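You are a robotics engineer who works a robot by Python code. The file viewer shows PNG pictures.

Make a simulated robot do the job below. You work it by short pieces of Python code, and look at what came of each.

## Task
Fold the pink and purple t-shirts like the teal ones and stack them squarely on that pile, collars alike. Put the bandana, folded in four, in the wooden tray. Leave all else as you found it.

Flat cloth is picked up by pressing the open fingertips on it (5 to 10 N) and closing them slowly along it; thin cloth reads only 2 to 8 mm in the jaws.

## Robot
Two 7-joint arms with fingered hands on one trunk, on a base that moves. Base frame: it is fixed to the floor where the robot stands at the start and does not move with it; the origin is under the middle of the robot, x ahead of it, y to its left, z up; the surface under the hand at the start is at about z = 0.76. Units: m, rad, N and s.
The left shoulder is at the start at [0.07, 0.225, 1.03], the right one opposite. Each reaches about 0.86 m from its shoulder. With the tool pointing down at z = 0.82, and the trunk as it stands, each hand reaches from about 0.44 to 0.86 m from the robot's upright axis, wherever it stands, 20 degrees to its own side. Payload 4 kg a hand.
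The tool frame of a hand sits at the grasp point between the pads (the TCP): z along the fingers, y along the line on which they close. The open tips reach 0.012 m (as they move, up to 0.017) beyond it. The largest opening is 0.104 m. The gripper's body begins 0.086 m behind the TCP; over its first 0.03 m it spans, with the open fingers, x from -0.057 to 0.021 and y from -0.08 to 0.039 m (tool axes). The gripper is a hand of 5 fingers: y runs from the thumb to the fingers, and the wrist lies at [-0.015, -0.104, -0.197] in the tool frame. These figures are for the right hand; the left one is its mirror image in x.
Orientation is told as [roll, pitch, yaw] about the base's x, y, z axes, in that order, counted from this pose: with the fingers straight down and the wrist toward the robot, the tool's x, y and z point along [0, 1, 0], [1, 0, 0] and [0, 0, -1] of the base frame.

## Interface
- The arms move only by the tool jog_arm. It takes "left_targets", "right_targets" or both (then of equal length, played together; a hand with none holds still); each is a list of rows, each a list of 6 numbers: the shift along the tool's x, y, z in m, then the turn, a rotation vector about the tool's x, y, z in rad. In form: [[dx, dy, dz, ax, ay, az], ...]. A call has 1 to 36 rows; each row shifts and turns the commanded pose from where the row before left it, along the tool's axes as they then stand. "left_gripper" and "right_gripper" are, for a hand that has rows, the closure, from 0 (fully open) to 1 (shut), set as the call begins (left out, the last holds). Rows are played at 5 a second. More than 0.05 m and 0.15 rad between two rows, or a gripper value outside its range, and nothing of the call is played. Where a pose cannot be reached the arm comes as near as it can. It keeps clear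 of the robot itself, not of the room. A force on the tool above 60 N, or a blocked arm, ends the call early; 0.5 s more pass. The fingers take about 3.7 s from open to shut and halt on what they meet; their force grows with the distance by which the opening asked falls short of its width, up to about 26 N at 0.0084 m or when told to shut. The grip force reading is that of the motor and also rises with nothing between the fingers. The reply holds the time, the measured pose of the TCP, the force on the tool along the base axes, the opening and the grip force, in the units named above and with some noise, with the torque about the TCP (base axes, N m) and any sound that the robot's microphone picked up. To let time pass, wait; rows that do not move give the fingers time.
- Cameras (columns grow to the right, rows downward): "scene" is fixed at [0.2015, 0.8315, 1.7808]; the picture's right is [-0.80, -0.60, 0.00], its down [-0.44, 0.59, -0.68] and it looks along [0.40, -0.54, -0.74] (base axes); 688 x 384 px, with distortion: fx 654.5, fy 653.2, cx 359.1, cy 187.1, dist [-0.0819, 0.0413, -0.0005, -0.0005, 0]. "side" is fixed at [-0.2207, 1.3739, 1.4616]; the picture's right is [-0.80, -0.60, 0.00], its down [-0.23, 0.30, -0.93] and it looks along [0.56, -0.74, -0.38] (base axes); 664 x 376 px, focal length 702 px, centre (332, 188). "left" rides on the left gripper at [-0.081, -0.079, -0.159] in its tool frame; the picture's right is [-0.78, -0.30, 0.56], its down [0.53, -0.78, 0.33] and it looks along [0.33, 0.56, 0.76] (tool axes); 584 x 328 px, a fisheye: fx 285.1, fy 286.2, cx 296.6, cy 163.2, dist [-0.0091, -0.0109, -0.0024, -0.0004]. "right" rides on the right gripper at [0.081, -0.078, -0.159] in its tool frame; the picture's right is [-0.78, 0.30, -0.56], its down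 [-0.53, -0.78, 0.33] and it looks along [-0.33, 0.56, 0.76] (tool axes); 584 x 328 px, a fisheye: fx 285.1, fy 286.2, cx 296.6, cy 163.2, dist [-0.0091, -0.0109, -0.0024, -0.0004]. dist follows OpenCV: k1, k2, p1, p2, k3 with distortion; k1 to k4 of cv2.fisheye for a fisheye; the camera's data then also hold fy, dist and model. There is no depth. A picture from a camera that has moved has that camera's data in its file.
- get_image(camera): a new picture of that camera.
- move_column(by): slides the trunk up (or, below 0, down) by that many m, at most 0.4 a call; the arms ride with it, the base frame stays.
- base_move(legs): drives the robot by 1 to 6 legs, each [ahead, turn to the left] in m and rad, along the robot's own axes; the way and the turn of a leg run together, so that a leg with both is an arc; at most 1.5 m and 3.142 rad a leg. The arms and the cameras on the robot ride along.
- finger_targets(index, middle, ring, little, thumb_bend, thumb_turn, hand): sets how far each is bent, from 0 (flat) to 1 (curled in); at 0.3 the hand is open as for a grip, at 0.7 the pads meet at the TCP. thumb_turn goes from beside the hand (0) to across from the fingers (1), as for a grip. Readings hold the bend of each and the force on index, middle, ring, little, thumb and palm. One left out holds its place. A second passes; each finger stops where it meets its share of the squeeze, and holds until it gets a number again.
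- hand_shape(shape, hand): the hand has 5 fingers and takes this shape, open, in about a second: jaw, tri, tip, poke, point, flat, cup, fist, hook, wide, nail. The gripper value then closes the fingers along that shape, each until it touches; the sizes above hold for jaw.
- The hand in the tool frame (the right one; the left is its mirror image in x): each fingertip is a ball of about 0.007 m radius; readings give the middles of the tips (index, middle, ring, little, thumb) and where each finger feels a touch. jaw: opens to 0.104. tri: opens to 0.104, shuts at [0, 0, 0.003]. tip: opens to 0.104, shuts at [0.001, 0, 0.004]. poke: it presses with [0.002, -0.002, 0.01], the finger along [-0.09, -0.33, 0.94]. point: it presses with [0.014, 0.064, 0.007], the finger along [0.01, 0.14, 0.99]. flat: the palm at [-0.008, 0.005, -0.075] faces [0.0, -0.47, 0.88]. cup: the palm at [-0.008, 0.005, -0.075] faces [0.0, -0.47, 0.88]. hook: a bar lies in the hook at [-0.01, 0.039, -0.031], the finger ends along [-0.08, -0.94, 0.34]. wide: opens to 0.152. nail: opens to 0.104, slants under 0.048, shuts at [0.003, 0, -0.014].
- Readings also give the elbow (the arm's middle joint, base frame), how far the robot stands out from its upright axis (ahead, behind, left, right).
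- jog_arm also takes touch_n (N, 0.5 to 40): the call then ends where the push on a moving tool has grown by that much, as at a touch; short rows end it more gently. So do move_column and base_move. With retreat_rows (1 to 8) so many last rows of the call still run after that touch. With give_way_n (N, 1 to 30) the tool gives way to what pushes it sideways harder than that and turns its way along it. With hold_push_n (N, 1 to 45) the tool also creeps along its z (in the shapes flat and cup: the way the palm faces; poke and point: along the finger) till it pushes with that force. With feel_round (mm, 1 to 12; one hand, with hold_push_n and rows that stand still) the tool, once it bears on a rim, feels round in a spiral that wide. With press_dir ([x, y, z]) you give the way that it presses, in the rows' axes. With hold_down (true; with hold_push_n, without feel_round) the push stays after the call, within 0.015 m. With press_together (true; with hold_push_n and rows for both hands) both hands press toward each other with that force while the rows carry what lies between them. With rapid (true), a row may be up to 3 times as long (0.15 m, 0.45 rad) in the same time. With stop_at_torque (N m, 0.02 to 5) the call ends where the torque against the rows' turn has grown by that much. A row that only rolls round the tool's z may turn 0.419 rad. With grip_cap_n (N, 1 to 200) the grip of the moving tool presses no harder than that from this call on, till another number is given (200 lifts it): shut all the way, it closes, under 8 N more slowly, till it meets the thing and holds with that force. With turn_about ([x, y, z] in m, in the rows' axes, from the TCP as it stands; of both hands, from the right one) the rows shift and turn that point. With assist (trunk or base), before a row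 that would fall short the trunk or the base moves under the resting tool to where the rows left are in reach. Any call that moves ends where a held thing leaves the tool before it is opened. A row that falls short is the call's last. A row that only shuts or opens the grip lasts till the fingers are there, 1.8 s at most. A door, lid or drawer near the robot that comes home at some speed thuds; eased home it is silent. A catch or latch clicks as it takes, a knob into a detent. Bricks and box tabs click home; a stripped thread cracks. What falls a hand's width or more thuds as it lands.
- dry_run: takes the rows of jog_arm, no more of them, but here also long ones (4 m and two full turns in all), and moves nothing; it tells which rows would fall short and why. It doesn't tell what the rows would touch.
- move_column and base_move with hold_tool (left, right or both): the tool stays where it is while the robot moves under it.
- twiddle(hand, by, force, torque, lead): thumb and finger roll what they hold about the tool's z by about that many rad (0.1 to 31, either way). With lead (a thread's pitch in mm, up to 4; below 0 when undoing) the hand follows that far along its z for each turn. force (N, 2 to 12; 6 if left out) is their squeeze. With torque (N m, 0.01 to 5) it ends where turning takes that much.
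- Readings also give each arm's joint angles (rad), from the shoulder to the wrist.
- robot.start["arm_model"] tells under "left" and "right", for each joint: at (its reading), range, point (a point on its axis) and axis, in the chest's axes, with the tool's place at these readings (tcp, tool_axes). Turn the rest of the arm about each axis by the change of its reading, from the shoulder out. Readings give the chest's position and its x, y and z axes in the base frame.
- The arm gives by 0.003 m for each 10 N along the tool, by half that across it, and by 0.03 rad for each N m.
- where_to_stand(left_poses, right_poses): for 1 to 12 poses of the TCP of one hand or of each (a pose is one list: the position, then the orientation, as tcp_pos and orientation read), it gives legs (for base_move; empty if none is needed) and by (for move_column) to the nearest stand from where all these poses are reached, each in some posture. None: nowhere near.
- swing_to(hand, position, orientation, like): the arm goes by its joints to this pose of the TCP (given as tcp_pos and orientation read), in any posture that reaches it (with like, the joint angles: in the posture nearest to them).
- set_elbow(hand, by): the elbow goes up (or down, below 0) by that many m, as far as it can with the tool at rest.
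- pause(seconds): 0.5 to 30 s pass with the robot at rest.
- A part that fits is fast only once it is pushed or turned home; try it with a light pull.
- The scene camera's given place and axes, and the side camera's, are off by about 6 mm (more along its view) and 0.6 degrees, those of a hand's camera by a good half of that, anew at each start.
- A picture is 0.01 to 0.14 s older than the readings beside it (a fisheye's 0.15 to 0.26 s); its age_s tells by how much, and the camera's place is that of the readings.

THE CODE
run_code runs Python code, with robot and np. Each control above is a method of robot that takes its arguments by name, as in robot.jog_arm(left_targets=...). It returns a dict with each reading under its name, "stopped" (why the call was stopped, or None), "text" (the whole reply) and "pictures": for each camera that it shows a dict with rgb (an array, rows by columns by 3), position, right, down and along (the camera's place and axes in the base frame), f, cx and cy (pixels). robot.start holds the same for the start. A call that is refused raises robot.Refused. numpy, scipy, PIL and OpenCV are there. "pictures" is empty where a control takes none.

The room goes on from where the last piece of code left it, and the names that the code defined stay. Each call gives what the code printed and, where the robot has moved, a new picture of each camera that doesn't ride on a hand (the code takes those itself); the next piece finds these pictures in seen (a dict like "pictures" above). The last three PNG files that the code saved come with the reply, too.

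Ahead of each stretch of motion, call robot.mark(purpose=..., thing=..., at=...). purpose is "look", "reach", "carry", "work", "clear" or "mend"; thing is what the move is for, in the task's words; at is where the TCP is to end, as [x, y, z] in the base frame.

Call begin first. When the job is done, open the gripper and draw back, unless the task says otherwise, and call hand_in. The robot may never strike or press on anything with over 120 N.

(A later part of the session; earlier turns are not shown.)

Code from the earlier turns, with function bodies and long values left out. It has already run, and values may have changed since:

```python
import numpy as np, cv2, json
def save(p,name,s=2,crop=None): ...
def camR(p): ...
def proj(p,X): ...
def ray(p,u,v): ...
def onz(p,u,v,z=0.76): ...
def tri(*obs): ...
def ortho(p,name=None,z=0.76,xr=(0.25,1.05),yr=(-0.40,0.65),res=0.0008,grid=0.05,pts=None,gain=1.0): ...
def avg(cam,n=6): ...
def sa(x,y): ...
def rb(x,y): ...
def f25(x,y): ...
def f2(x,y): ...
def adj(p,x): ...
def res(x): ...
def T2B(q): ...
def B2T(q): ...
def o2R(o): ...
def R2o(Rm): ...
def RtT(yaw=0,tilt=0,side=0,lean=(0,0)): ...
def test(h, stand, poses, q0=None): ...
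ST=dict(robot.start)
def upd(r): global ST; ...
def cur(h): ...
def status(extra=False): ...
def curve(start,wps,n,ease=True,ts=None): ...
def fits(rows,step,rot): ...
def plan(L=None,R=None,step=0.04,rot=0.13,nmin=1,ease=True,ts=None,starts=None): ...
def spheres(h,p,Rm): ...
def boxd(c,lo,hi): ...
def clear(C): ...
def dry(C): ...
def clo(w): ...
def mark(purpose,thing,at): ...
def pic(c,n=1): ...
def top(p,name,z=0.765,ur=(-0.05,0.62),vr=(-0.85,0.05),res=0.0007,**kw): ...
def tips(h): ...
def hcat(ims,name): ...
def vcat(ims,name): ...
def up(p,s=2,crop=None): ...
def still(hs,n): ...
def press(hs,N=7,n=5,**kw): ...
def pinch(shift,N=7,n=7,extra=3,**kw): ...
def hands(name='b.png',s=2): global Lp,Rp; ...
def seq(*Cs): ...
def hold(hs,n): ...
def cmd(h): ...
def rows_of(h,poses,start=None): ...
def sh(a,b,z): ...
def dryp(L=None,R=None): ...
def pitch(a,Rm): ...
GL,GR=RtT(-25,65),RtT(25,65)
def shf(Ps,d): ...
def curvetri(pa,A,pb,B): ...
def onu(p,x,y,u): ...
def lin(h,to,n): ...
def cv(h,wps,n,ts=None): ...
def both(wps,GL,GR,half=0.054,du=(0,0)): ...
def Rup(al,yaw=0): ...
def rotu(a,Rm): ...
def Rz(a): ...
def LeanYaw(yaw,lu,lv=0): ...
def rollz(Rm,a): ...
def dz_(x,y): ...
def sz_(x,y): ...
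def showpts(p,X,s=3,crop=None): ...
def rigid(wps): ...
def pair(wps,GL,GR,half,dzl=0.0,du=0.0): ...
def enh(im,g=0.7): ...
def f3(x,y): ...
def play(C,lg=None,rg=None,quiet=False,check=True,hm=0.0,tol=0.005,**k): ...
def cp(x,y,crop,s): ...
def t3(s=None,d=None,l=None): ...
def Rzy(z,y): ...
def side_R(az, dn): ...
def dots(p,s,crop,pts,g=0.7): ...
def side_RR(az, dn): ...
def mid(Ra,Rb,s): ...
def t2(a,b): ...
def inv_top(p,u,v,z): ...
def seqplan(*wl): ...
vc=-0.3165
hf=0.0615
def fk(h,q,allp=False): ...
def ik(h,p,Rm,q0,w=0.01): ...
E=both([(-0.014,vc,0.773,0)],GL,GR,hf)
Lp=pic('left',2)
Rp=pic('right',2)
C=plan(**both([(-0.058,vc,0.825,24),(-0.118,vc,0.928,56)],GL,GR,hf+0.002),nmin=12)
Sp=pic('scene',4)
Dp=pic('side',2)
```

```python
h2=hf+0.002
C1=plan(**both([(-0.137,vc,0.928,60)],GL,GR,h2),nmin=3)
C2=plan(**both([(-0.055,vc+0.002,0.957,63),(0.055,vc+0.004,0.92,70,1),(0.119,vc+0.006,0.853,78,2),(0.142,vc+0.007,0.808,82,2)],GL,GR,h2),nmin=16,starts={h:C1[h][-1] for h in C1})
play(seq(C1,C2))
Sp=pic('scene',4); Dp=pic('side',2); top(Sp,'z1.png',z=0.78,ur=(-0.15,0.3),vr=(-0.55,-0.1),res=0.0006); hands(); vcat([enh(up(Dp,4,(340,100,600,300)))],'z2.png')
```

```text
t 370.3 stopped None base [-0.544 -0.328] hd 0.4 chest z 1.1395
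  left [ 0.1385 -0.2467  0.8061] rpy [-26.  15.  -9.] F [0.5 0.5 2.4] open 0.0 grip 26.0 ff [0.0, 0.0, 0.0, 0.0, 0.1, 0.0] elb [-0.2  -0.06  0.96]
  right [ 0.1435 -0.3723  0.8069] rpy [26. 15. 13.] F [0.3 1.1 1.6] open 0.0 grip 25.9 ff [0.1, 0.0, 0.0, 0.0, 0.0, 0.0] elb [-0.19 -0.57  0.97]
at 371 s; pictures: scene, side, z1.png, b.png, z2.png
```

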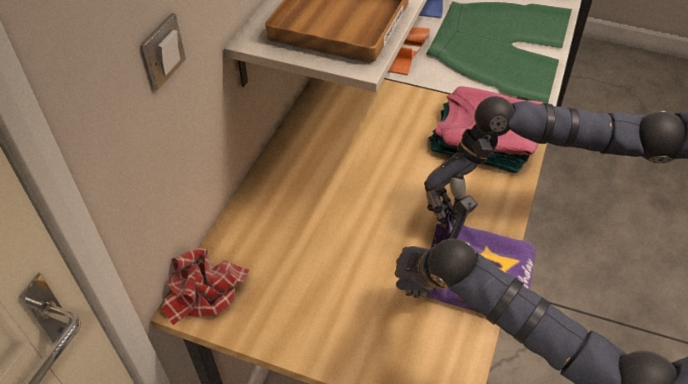

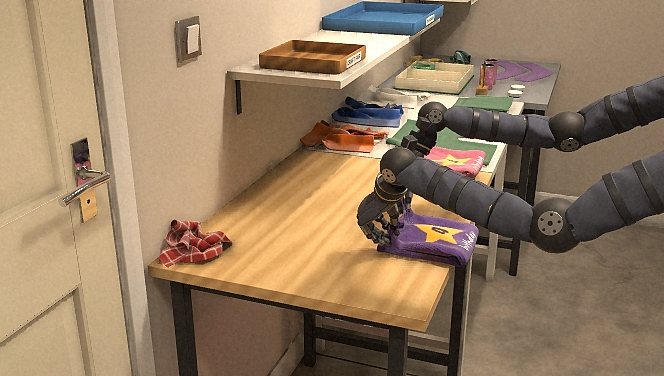

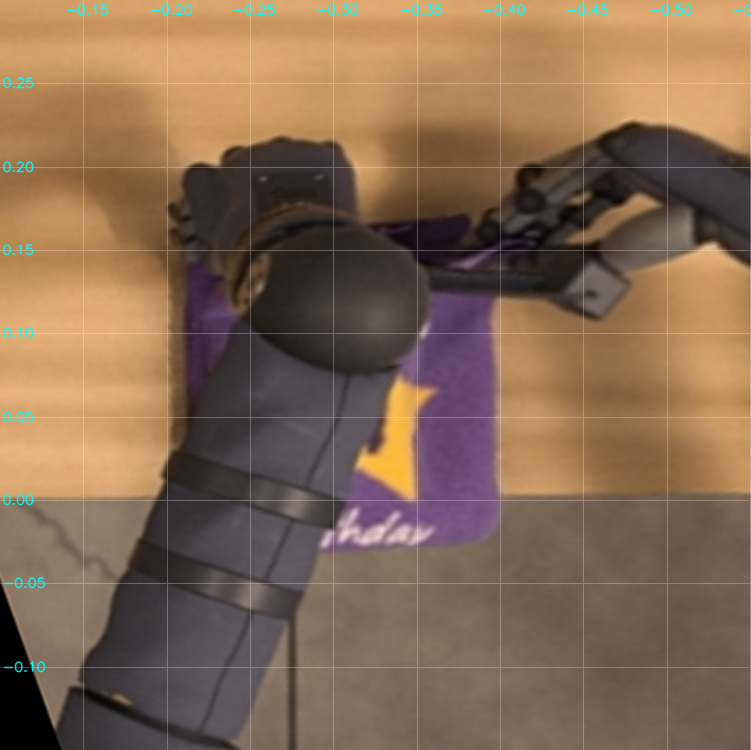

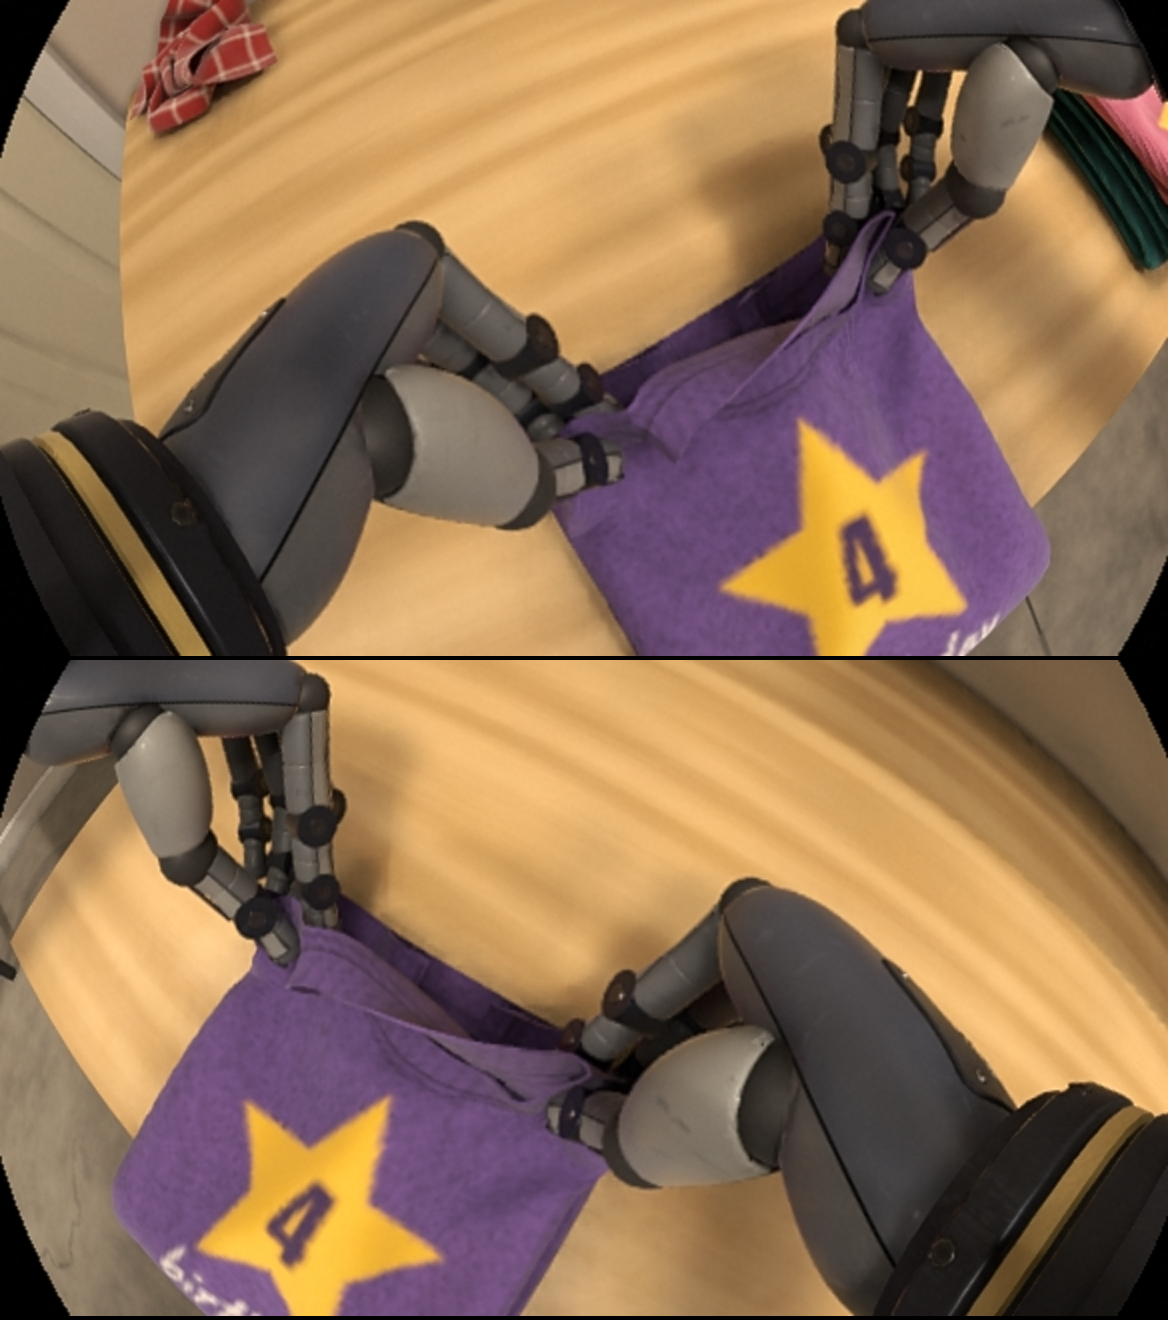

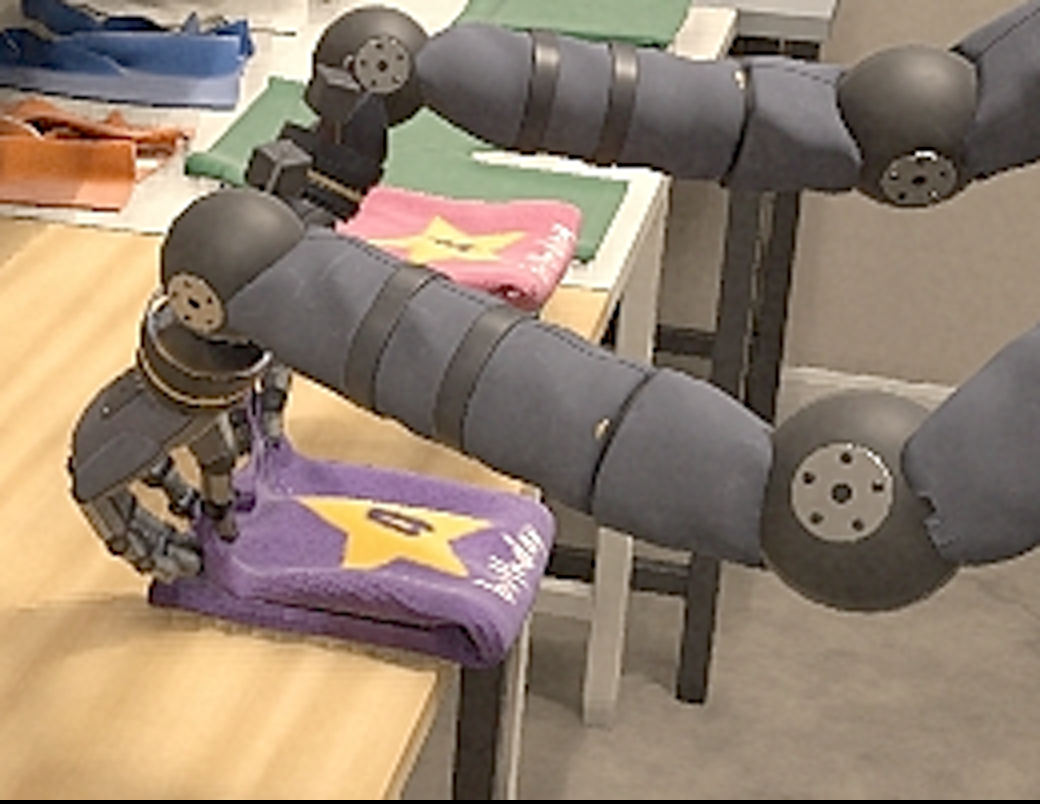

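```python
mark('clear','purple t-shirt shoulders',(0.15,-0.40,0.87))
pl,Rl=cur('left'); pr,Rr=cur('right')
Ca={'left':[(pl,Rl),(pl+[0,-0.002,0],Rl)],'right':[(pr,Rr)]*2}
Rl1=pitch(-14,Rl); Rr1=pitch(-14,Rr)
Cb=plan(L=[(pl+[0.012,-0.013,0.002],pitch(-5,Rl)),(pl+[0.048,-0.016,-0.002],Rl1),(pl+[0.058,-0.008,0.025],pitch(-22,Rl)),(pl+[0.02,0.015,0.07],pitch(-34,Rl))],
        R=[(pr+[0.012,0.002,0.0],pitch(-5,Rr)),(pr+[0.048,0.002,-0.003],Rr1),(pr+[0.058,-0.004,0.025],pitch(-22,Rr)),(pr+[0.02,-0.02,0.07],pitch(-34,Rr))],ts=[1,2.6,3.6,5],nmin=10)
C=seq(Ca,Cb); print(clear(C)); play(C,lg=clo(0.028),rg=clo(0.028))
Sp=pic('scene',2); hands()
```

```text
{'left': {'shelf': np.float64(0.216), 'wall': np.float64(0.324), 'table': np.float64(0.034)}, 'right': {'shelf': np.float64(0.134), 'wall': np.float64(0.318), 'table': np.float64(0.034)}, 'hands': np.float64(0.055)}
t 374.2 stopped None base [-0.544 -0.328] hd 0.4 chest z 1.1386
  left [ 0.1582 -0.2316  0.8771] rpy [-21. -19.  -9.] F [ 1.5 -0.6  0.6] open 0.0289 grip 0.2 ff [0.1, 0.0, 0.1, 0.0, 0.0, 0.1] elb [-0.25 -0.01  0.91]
  right [ 0.1622 -0.3928  0.8774] rpy [ 18. -18.  13.] F [1.1 0.1 2.2] open 0.0294 grip 0.1 ff [0.1, 0.1, 0.0, 0.0, 0.0, 0.0] elb [-0.24 -0.62  0.91]
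at 374 s; pictures: scene, side, b.png
```

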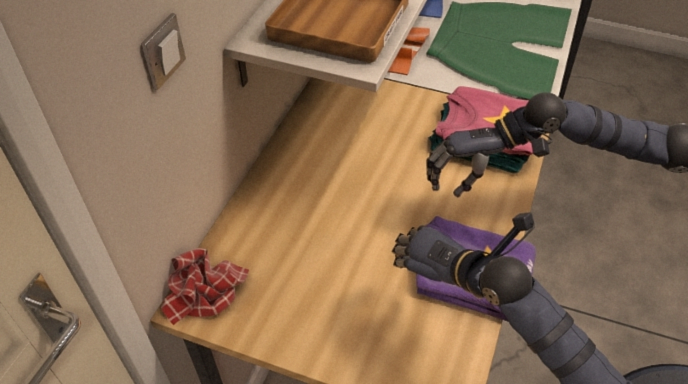

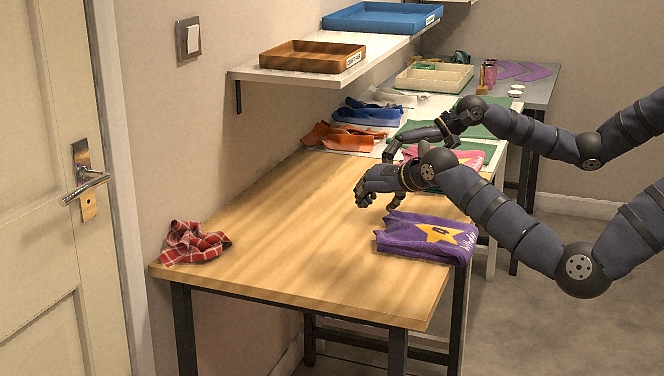

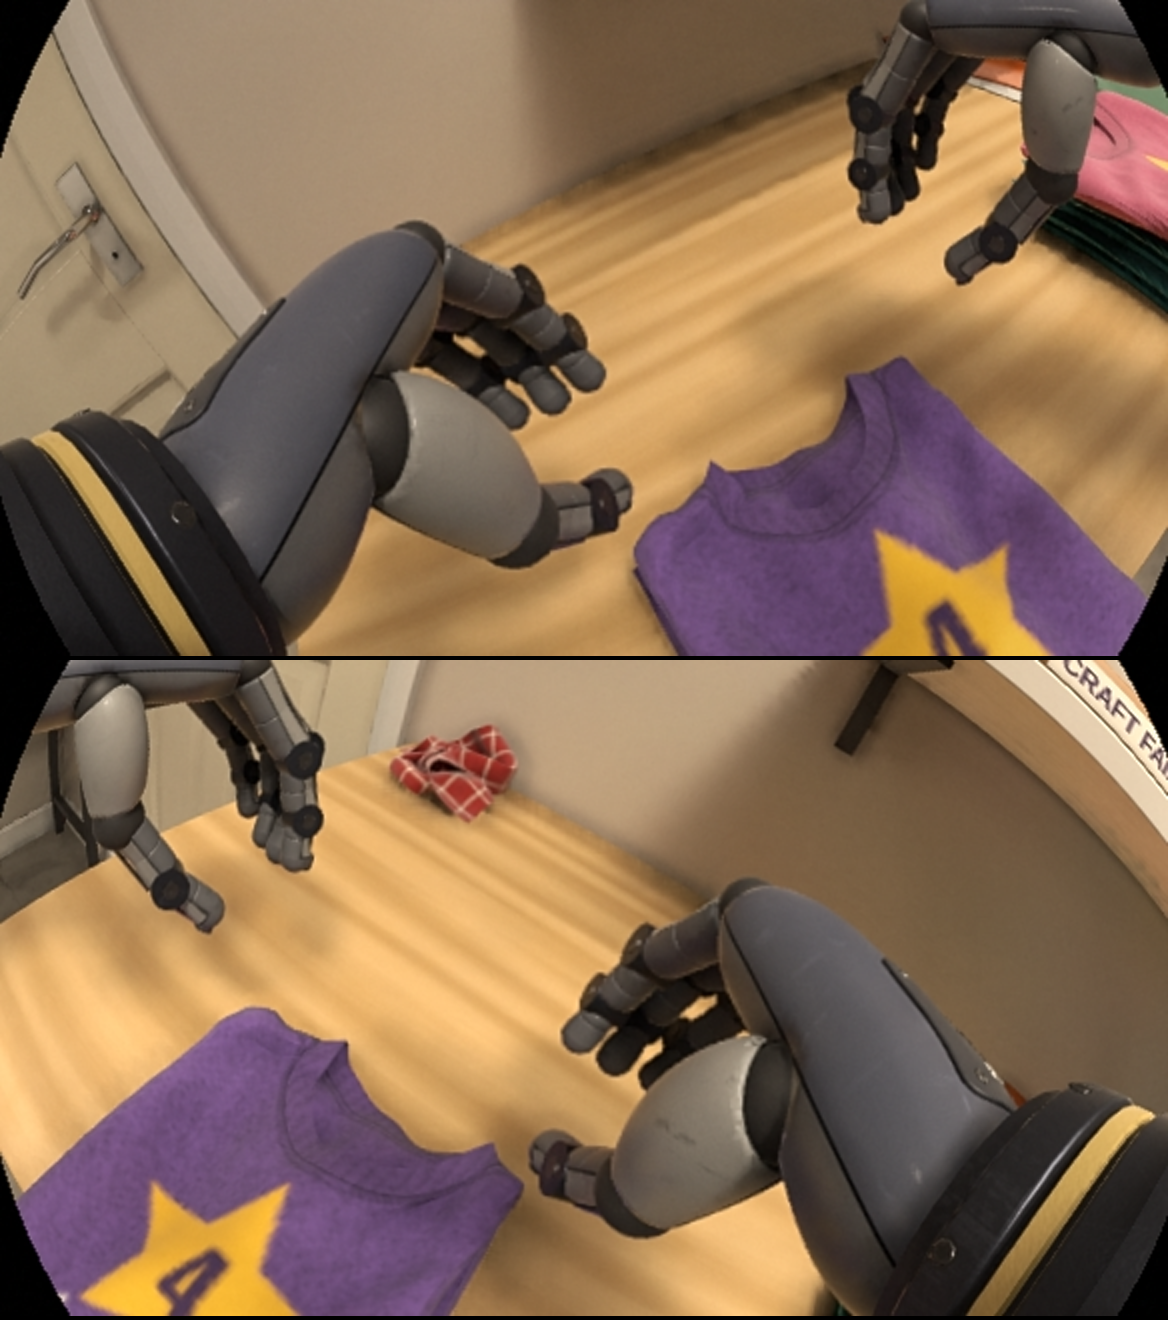

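```python
vc=-0.312; hf=0.068
mark('reach','purple t-shirt folded',(0.007,vc-hf,0.757))
C=plan(**both([(0.05,vc,0.885,30),(-0.055,vc,0.86,12),(-0.085,vc,0.80,2),(-0.07,vc,0.762,0)],GL,GR,hf),nmin=13)
print(clear(C)); play(C,lg=clo(0.09),rg=clo(0.09))
Sp=pic('scene',4); Dp=pic('side',3); top(Sp,'z1.png',z=0.785,ur=(-0.1,0.32),vr=(-0.85,-0.15),res=0.0006); hands(); vcat([enh(up(Dp,6,(350,130,540,300)))],'z2.png')
```

```text
{'left': {'shelf': np.float64(0.224), 'wall': np.float64(0.388), 'table': np.float64(0.068)}, 'right': {'shelf': np.float64(0.152), 'wall': np.float64(0.383), 'table': np.float64(0.068)}, 'hands': np.float64(0.083)}
t 377.2 stopped None base [-0.544 -0.328] hd 0.4 chest z 1.1387
  left [-0.0696 -0.2432  0.7619] rpy [ -0. -65. -25.] F [ 0.2 -2.5  1.6] open 0.0907 grip 0.0 ff [0.0, 0.0, 0.0, 0.0, 0.1, 0.0] elb [-0.55 -0.03  0.82]
  right [-0.0698 -0.3812  0.7617] rpy [  0. -65.  25.] F [1.6 0.3 2. ] open 0.0894 grip 0.1 ff [0.0, 0.1, 0.1, 0.0, 0.0, 0.0] elb [-0.55 -0.59  0.82]
at 377 s; pictures: scene, side, z1.png, b.png, z2.png
```

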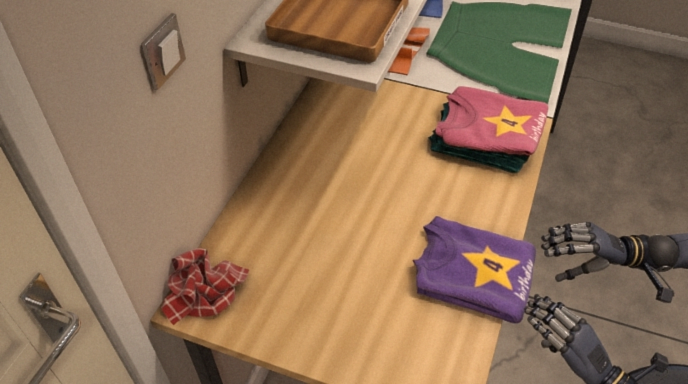

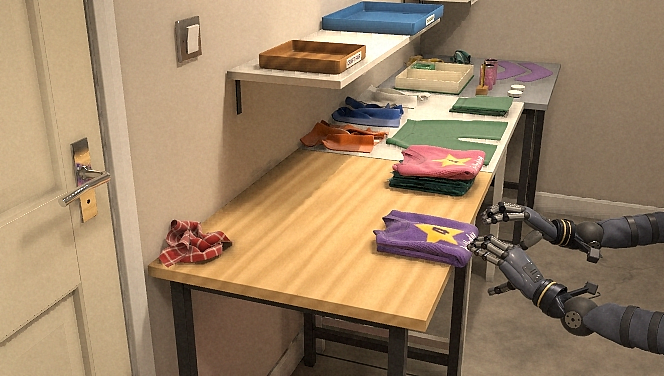

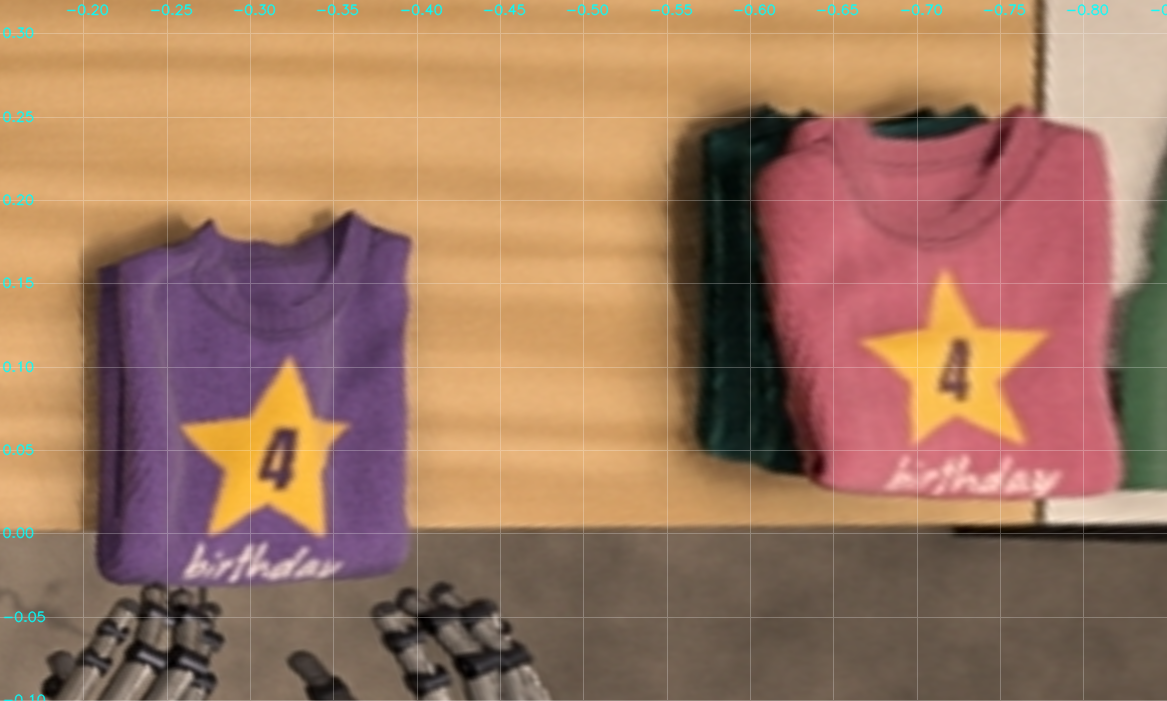

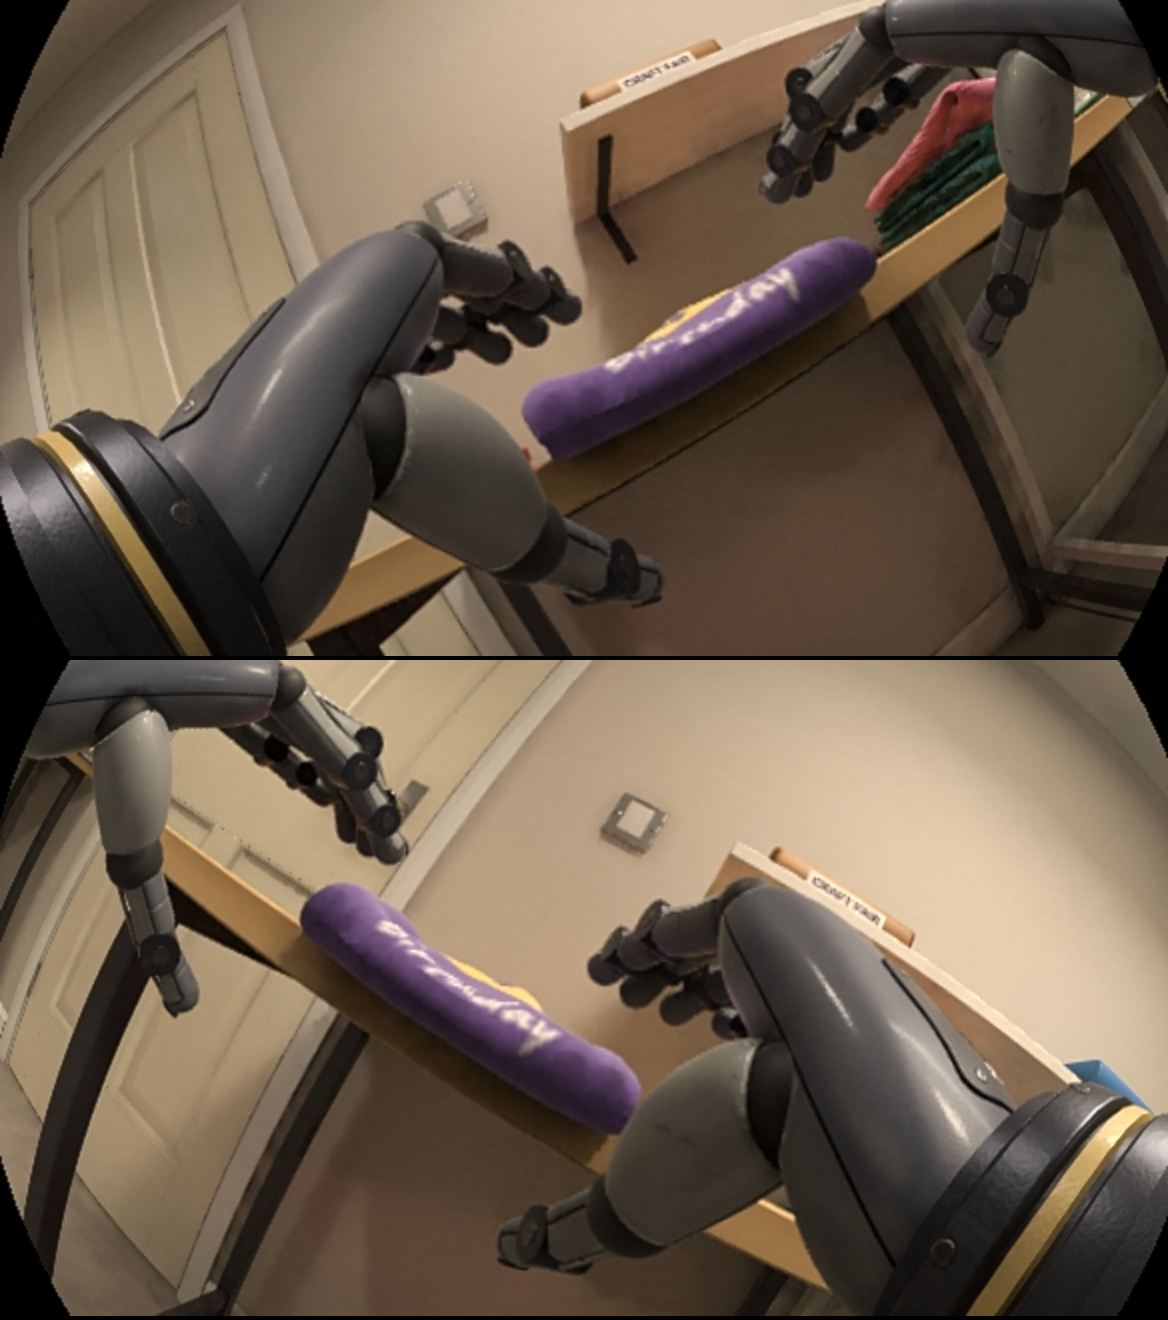

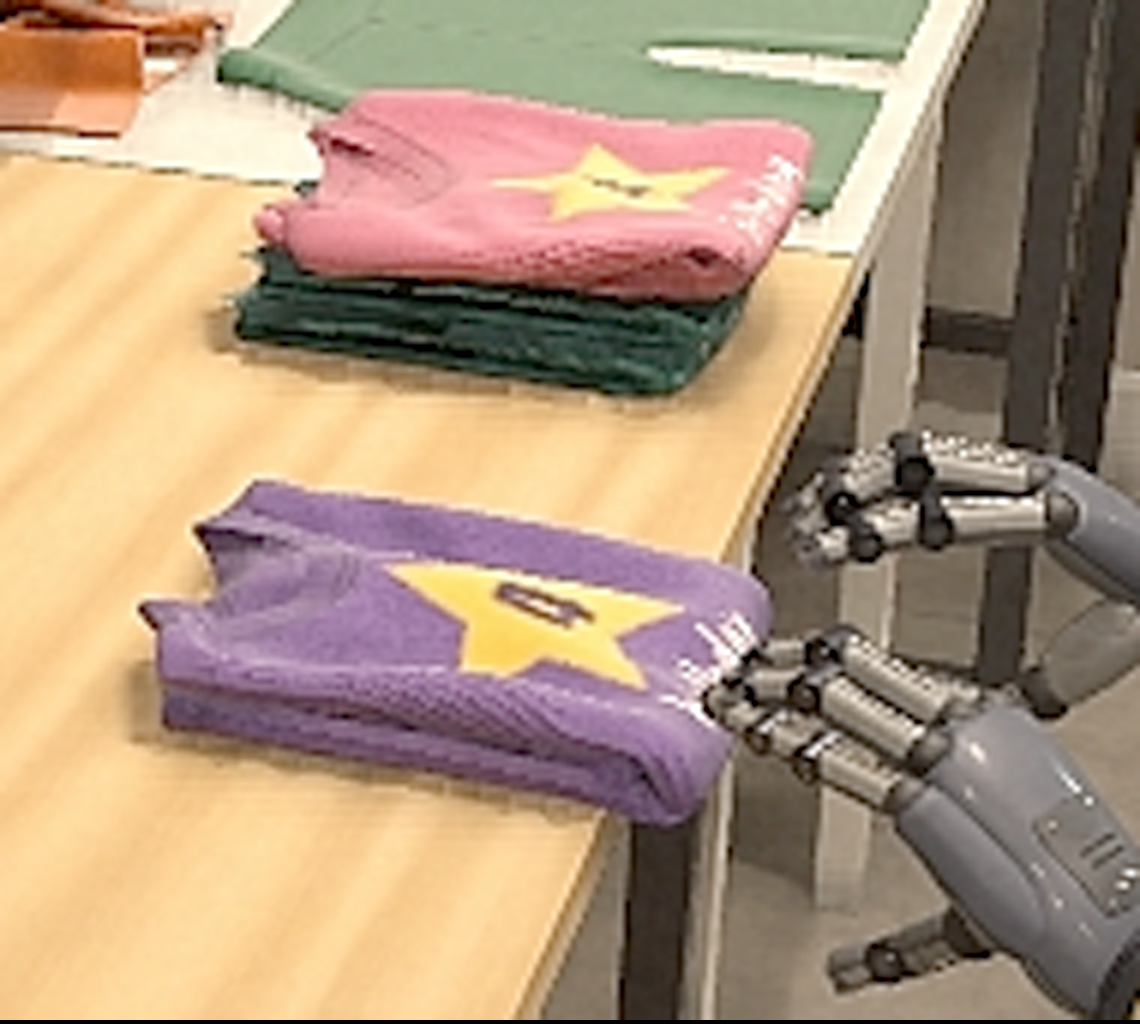

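```python
vc=-0.3095; hf=0.067
C=plan(**both([(0.008,vc,0.763,0)],GL,GR,hf),nmin=5); play(C,quiet=True)
E=both([(-0.009,vc,0.779,0)],GL,GR,hf)
C={'left':lin('left',E['L'][0],14)+[E['L'][0]]*4,'right':lin('right',E['R'][0],14)+[E['R'][0]]*4}
play(C,lg=1.0,rg=1.0,tol=0.007); print(ST['left_fingertips'],ST['right_fingertips'])
Lp=pic('left',2); Rp=pic('right',2); Sp=pic('scene',3)
vcat([np.hstack([enh(up(Lp,2,(120,30,560,328))),enh(up(Rp,2,(30,30,470,328)))])],'z2.png'); top(Sp,'z1.png',z=0.785,ur=(-0.1,0.32),vr=(-0.85,-0.15),res=0.0006)
```

```text
t 382.7 stopped None base [-0.544 -0.328] hd 0.5 chest z 1.1387
  left [-0.0088 -0.2424  0.7797] rpy [  0. -65. -25.] F [ 2.  -2.4 -1.5] open 0.0 grip 26.1 ff [0.1, 0.0, 0.0, 0.1, 0.0, 0.1] elb [-0.49 -0.03  0.82]
  right [-0.009  -0.376   0.7793] rpy [  0. -65.  25.] F [2.8 0.7 3.9] open 0.0 grip 26.2 ff [0.0, 0.0, 0.1, 0.1, 0.0, 0.0] elb [-0.49 -0.59  0.81]
[[-0.0068, 0.0054, 0.0053], [0.0078, 0.0052, 0.0047], [0.0267, -0.0001, 0.0004], [0.0428, 0.0017, -0.0121], [-0.0002, -0.0132, 0.0034]] [[0.0064, 0.0036, 0.0033], [-0.013, 0.0041, 0.0054], [-0.0271, -0.0003, -0.0002], [-0.0428, 0.0389, -0.0099], [-0.0014, -0.014, 0.0034]]
at 383 s; pictures: scene, side, z2.png, z1.png
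```

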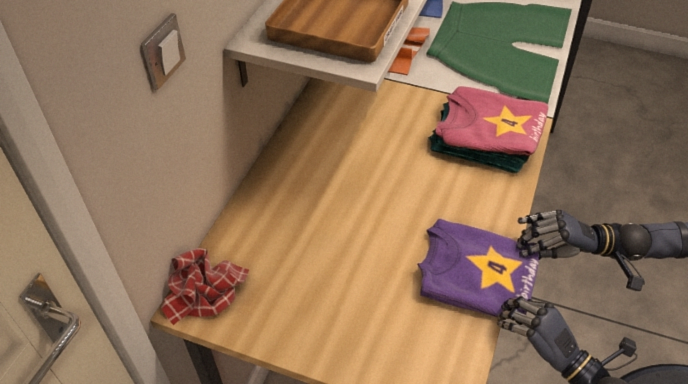

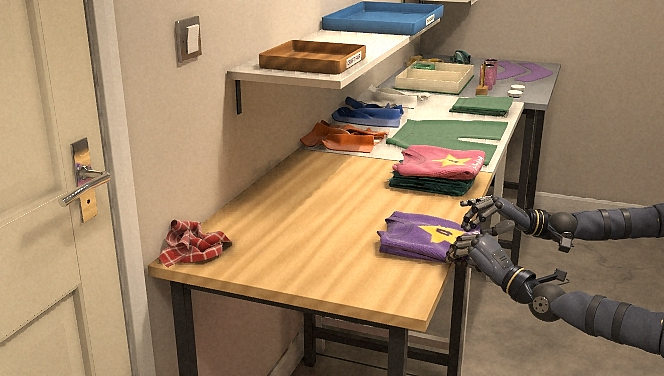

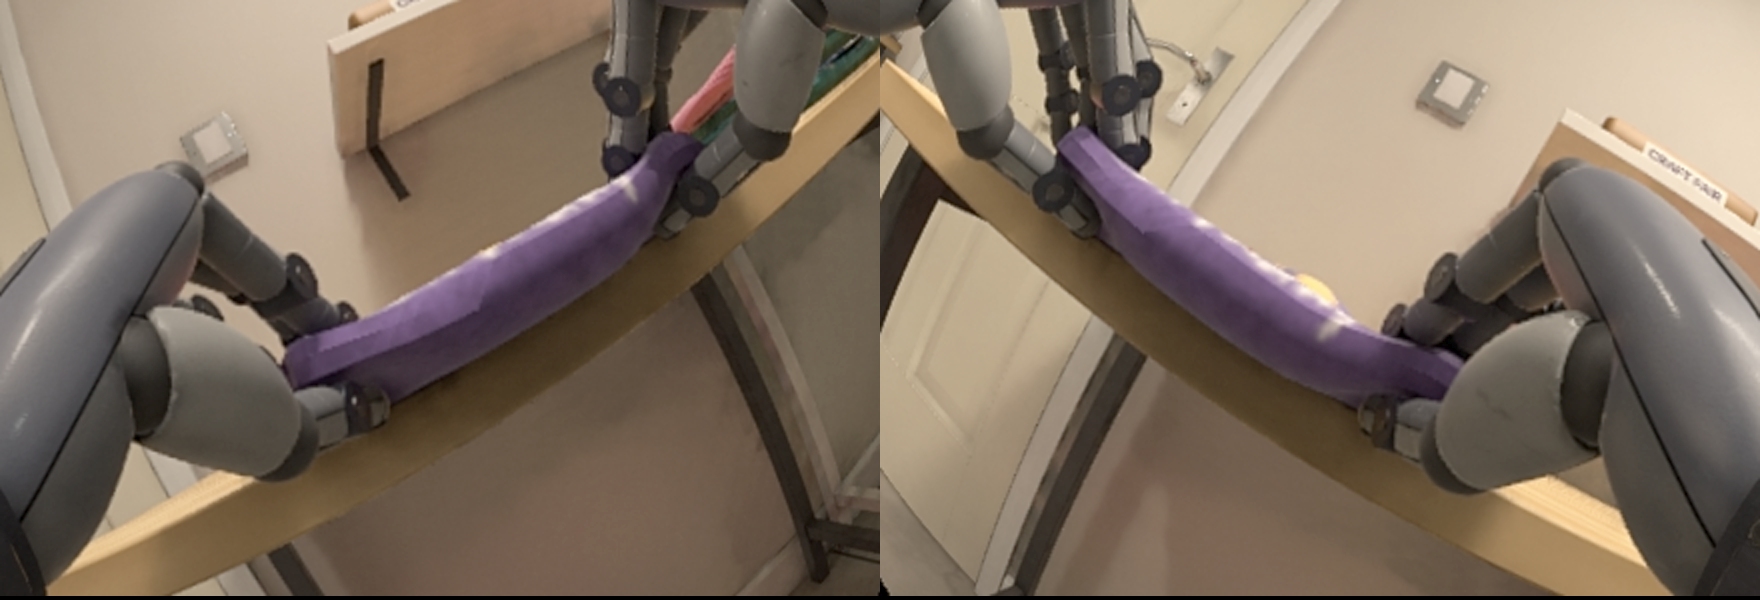

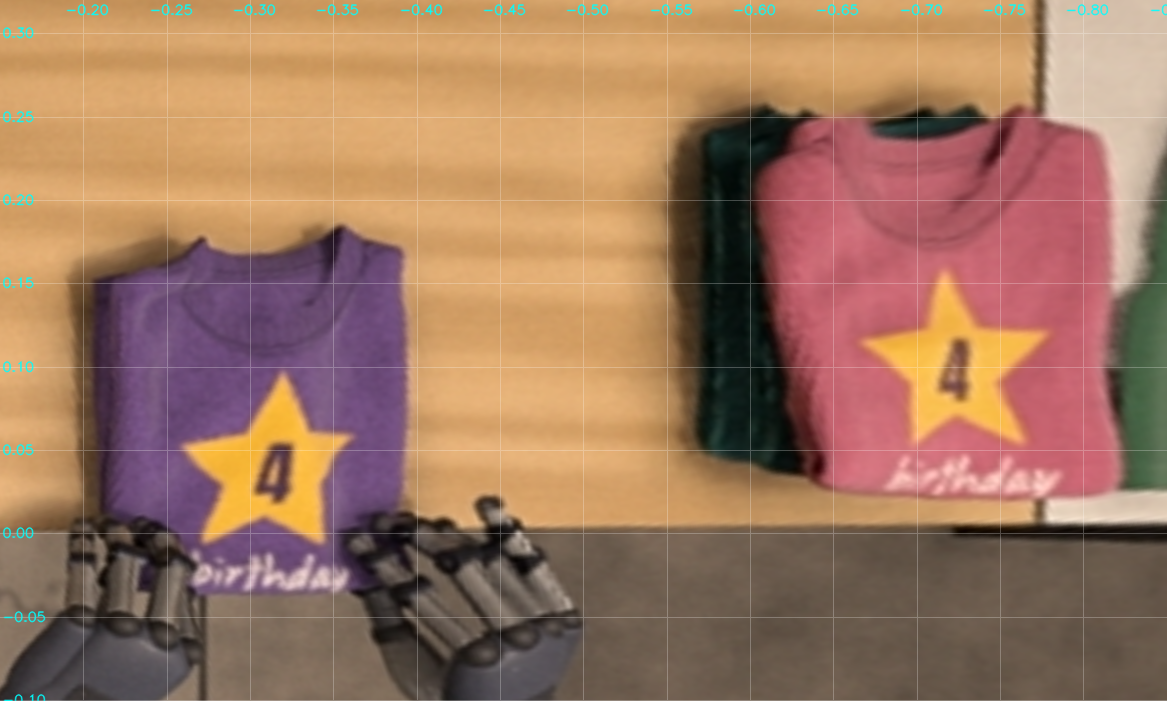

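```python
Dp=pic('side',3)
hcat([enh(up(Sp,7,(420,75,560,185))),enh(up(Dp,7,(380,125,500,205)))],'z2.png')
mark('carry','purple t-shirt folded',(0.075,-0.742,0.865))
C=plan(**both([(0.005,vc,0.84,12),(0.04,vc,0.915,28),(0.065,vc,0.99,42)],GL,GR,hf+0.002),nmin=11)
play(C,quiet=True)
upd(robot.base_move(legs=[[0.12,0.0]])); upd(robot.move_column(by=0.062)); status(True)
hands()
```

```text
t 388.4 stopped None base [-0.421 -0.324] hd 0.4 chest z 1.1995
  left [ 0.1888 -0.2421  1.0499] rpy [-18. -24. -11.] F [ 0.7 -2.7  0.5] open 0.0 grip 26.3 ff [0.1, 0.0, 0.1, 0.1, 0.0, 0.0] elb [-0.14  0.03  0.98]
     q [0.7, 0.414, -0.471, 1.957, 0.562, -1.222, 0.569] tips [[-0.0072, 0.0041, 0.0046], [0.0068, 0.0057, 0.0045], [0.0267, -0.0001, 0.0004], [0.0428, 0.0017, -0.0121], [-0.0002, -0.0132, 0.0034]]
  right [ 0.1864 -0.3788  1.0504] rpy [ 18. -25.  11.] F [ 0.9 -0.5  0.6] open 0.0 grip 25.6 ff [0.0, 0.0, 0.0, 0.0, 0.1, 0.1] elb [-0.14 -0.64  0.96]
     q [0.675, 0.311, -0.452, 1.967, 0.459, -1.276, 0.553] tips [[0.0064, 0.0036, 0.0033], [-0.013, 0.0041, 0.0058], [-0.0271, -0.0003, -0.0002], [-0.0415, 0.0407, -0.0111], [-0.0007, -0.0151, 0.0042]]
at 388 s; pictures: scene, side, z2.png, b.png
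```

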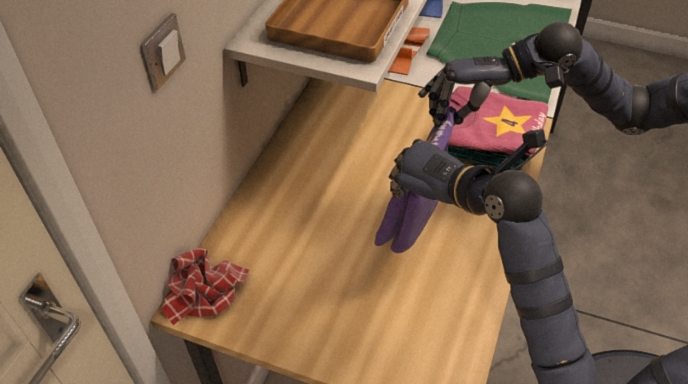

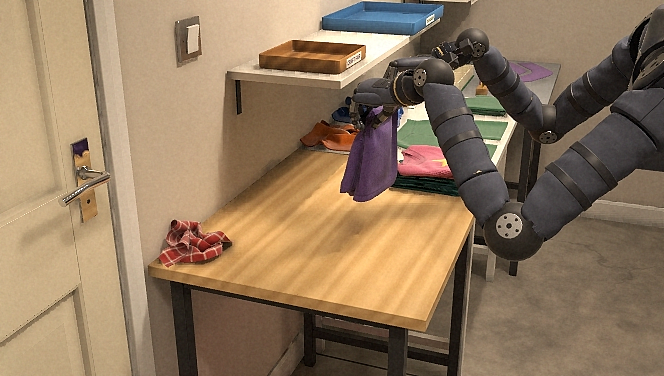

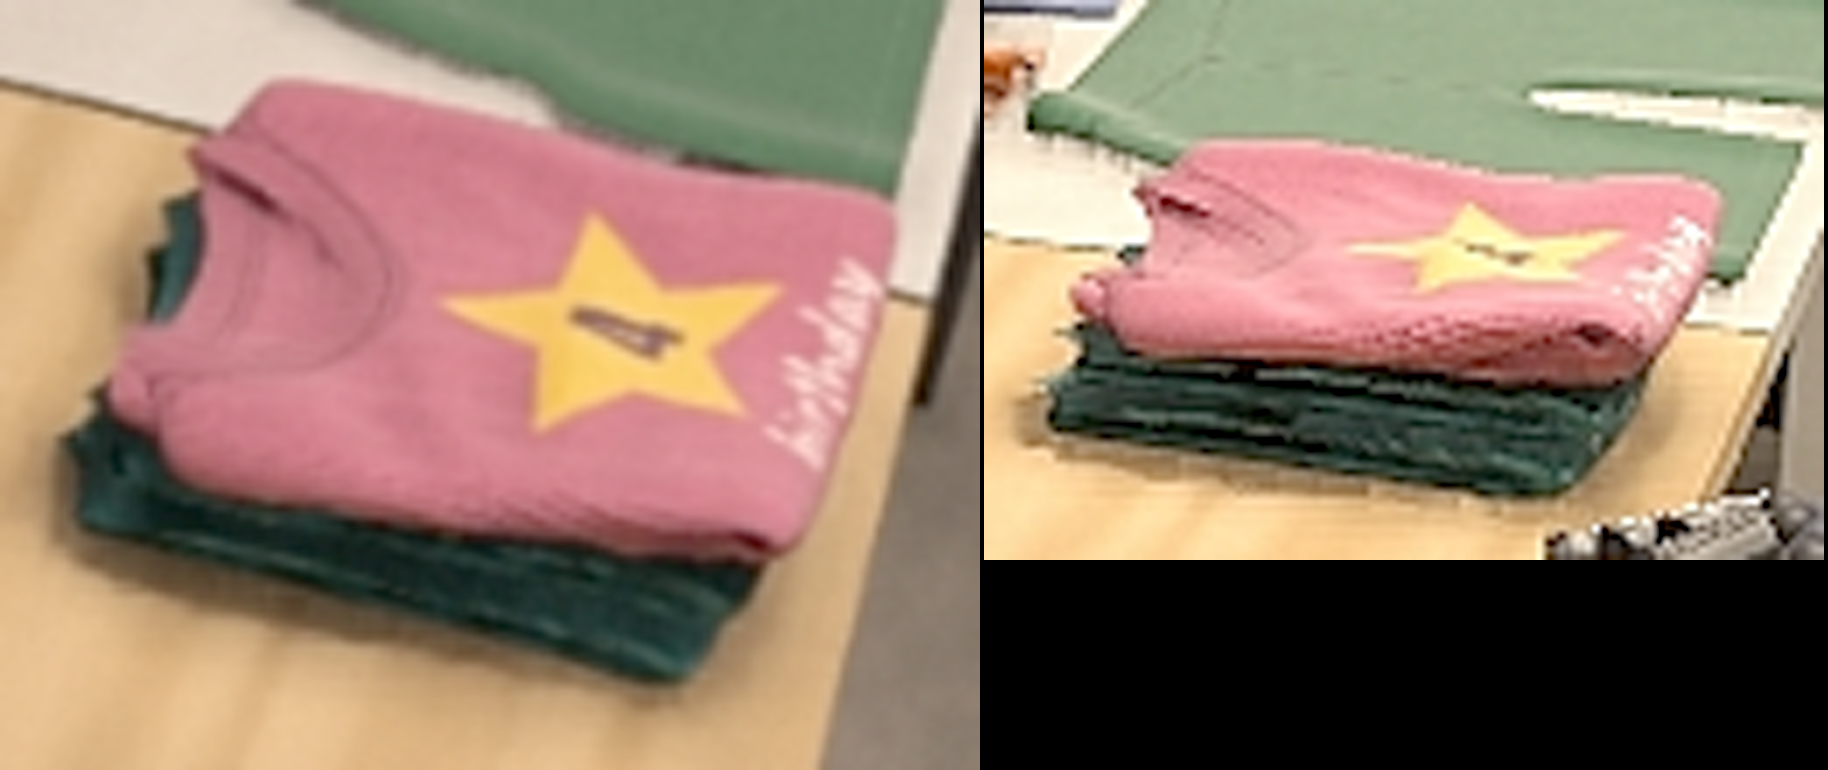

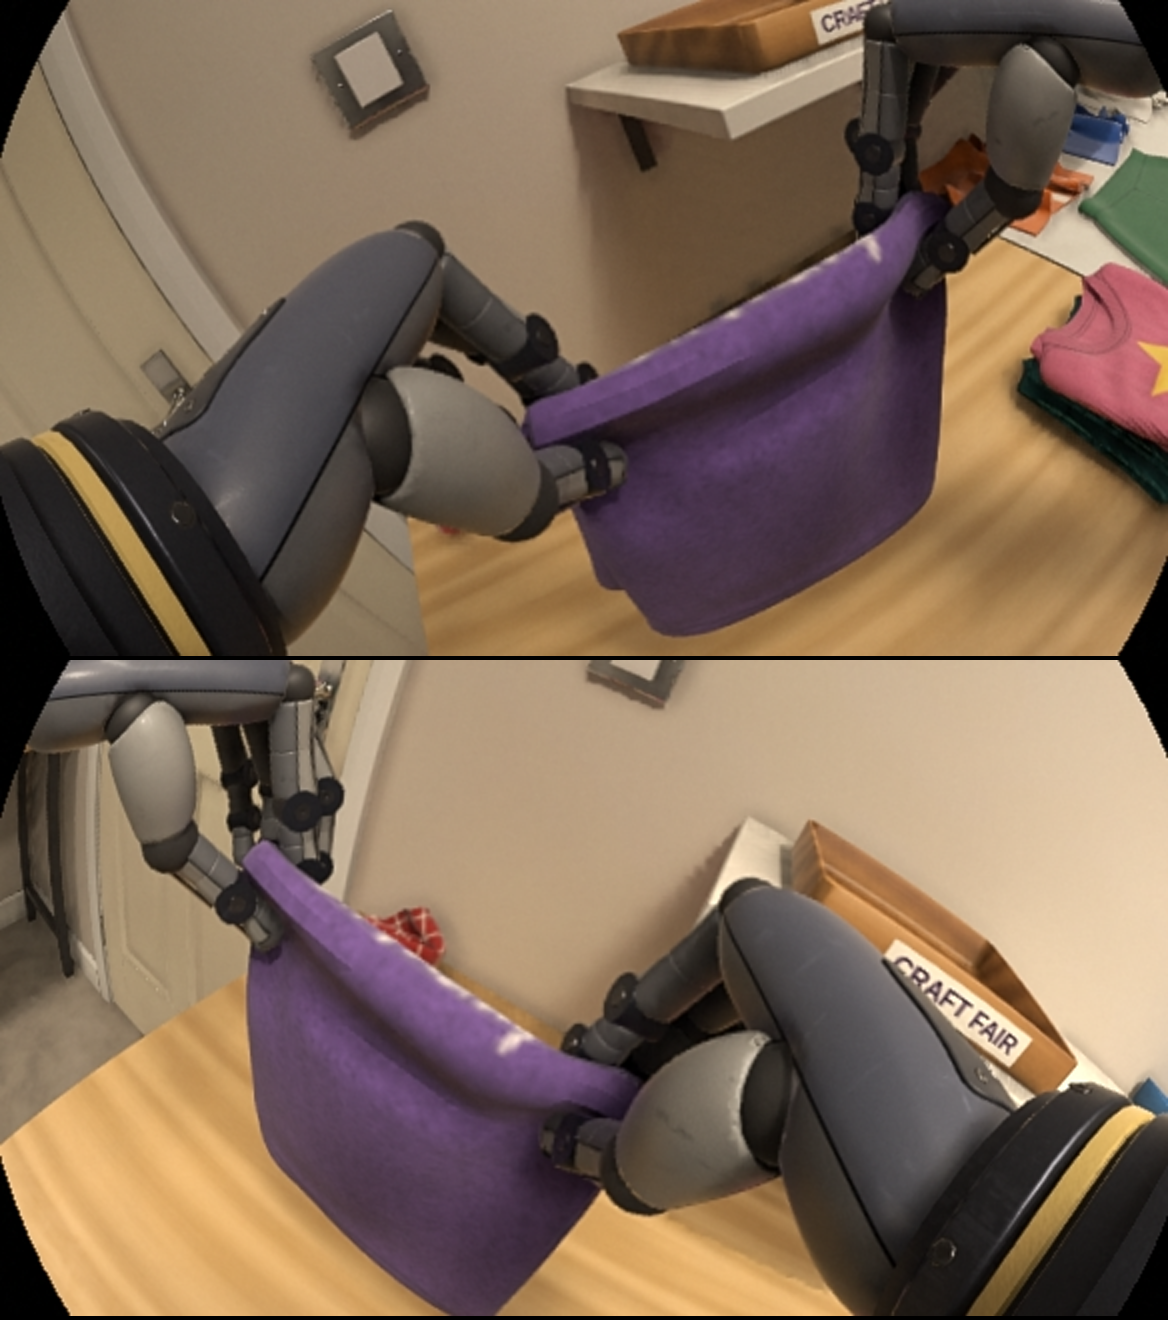

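```python
def tp(a,b): return tri((Sp,)+cp(*a,(420,75),7),(Dp,)+cp(b[0]-984,b[1],(380,125),7))
for n,a,b in (('star top',(440,302),(1342,248)),('star R',(590,212),(1468,203)),('star L',(535,432),(1417,292)),('star br',(783,287),(1628,232)),('star bl',(748,416),(1578,285)),('neck R',(190,155),(1135,190)),('fold L',(780,550),(1620,355)),('teal nearL',(675,682),(1560,492)),('teal farL',(82,525),(1052,422))): print(n,tp(a,b))
S2=pic('scene',3); D2=pic('side',3)
print('hem low',tri((S2,398,251),(D2,360,201)),'sh low',tri((S2,378,245),(D2,342,192)))
print('neckR via L',tri((Sp,)+cp(190,155,(420,75),7),(Lp,1083/2,277/2)),'star top',tri((Sp,)+cp(440,302,(420,75),7),(Lp,1137/2,342/2)))
```

```text
star top (array([ 0.1539, -0.6729,  0.8219]), [0.0005, 0.0005])
star R (array([ 0.1176, -0.7277,  0.8266]), [0.0001, 0.0001])
star L (array([ 0.1122, -0.6161,  0.8292]), [0.0007, 0.0007])
star br (array([ 0.0525, -0.7117,  0.8282]), [0.0001, 0.0001])
star bl (array([ 0.0549, -0.643 ,  0.8309]), [0.0037, 0.0037])
neck R (array([ 0.2479, -0.7177,  0.8192]), [0.0007, 0.0007])
fold L (array([ 0.033 , -0.6   ,  0.8211]), [0.0014, 0.0014])
teal nearL (array([ 0.0511, -0.5884,  0.7688]), [0.0008, 0.0008])
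teal farL (array([ 0.2428, -0.5896,  0.7688]), [0.0005, 0.0005])
hem low (array([ 0.2017, -0.2195,  0.8769]), [0.0008, 0.0008]) sh low (array([ 0.2345, -0.2029,  0.8992]), [0.0008, 0.0008])
neckR via L (array([ 0.2485, -0.7243,  0.8138]), [0.0002, 0.0002]) star top (array([ 0.1545, -0.679 ,  0.8143]), [0.0019, 0.0019])
at 392 s; pictures: none, as the robot has not moved
```

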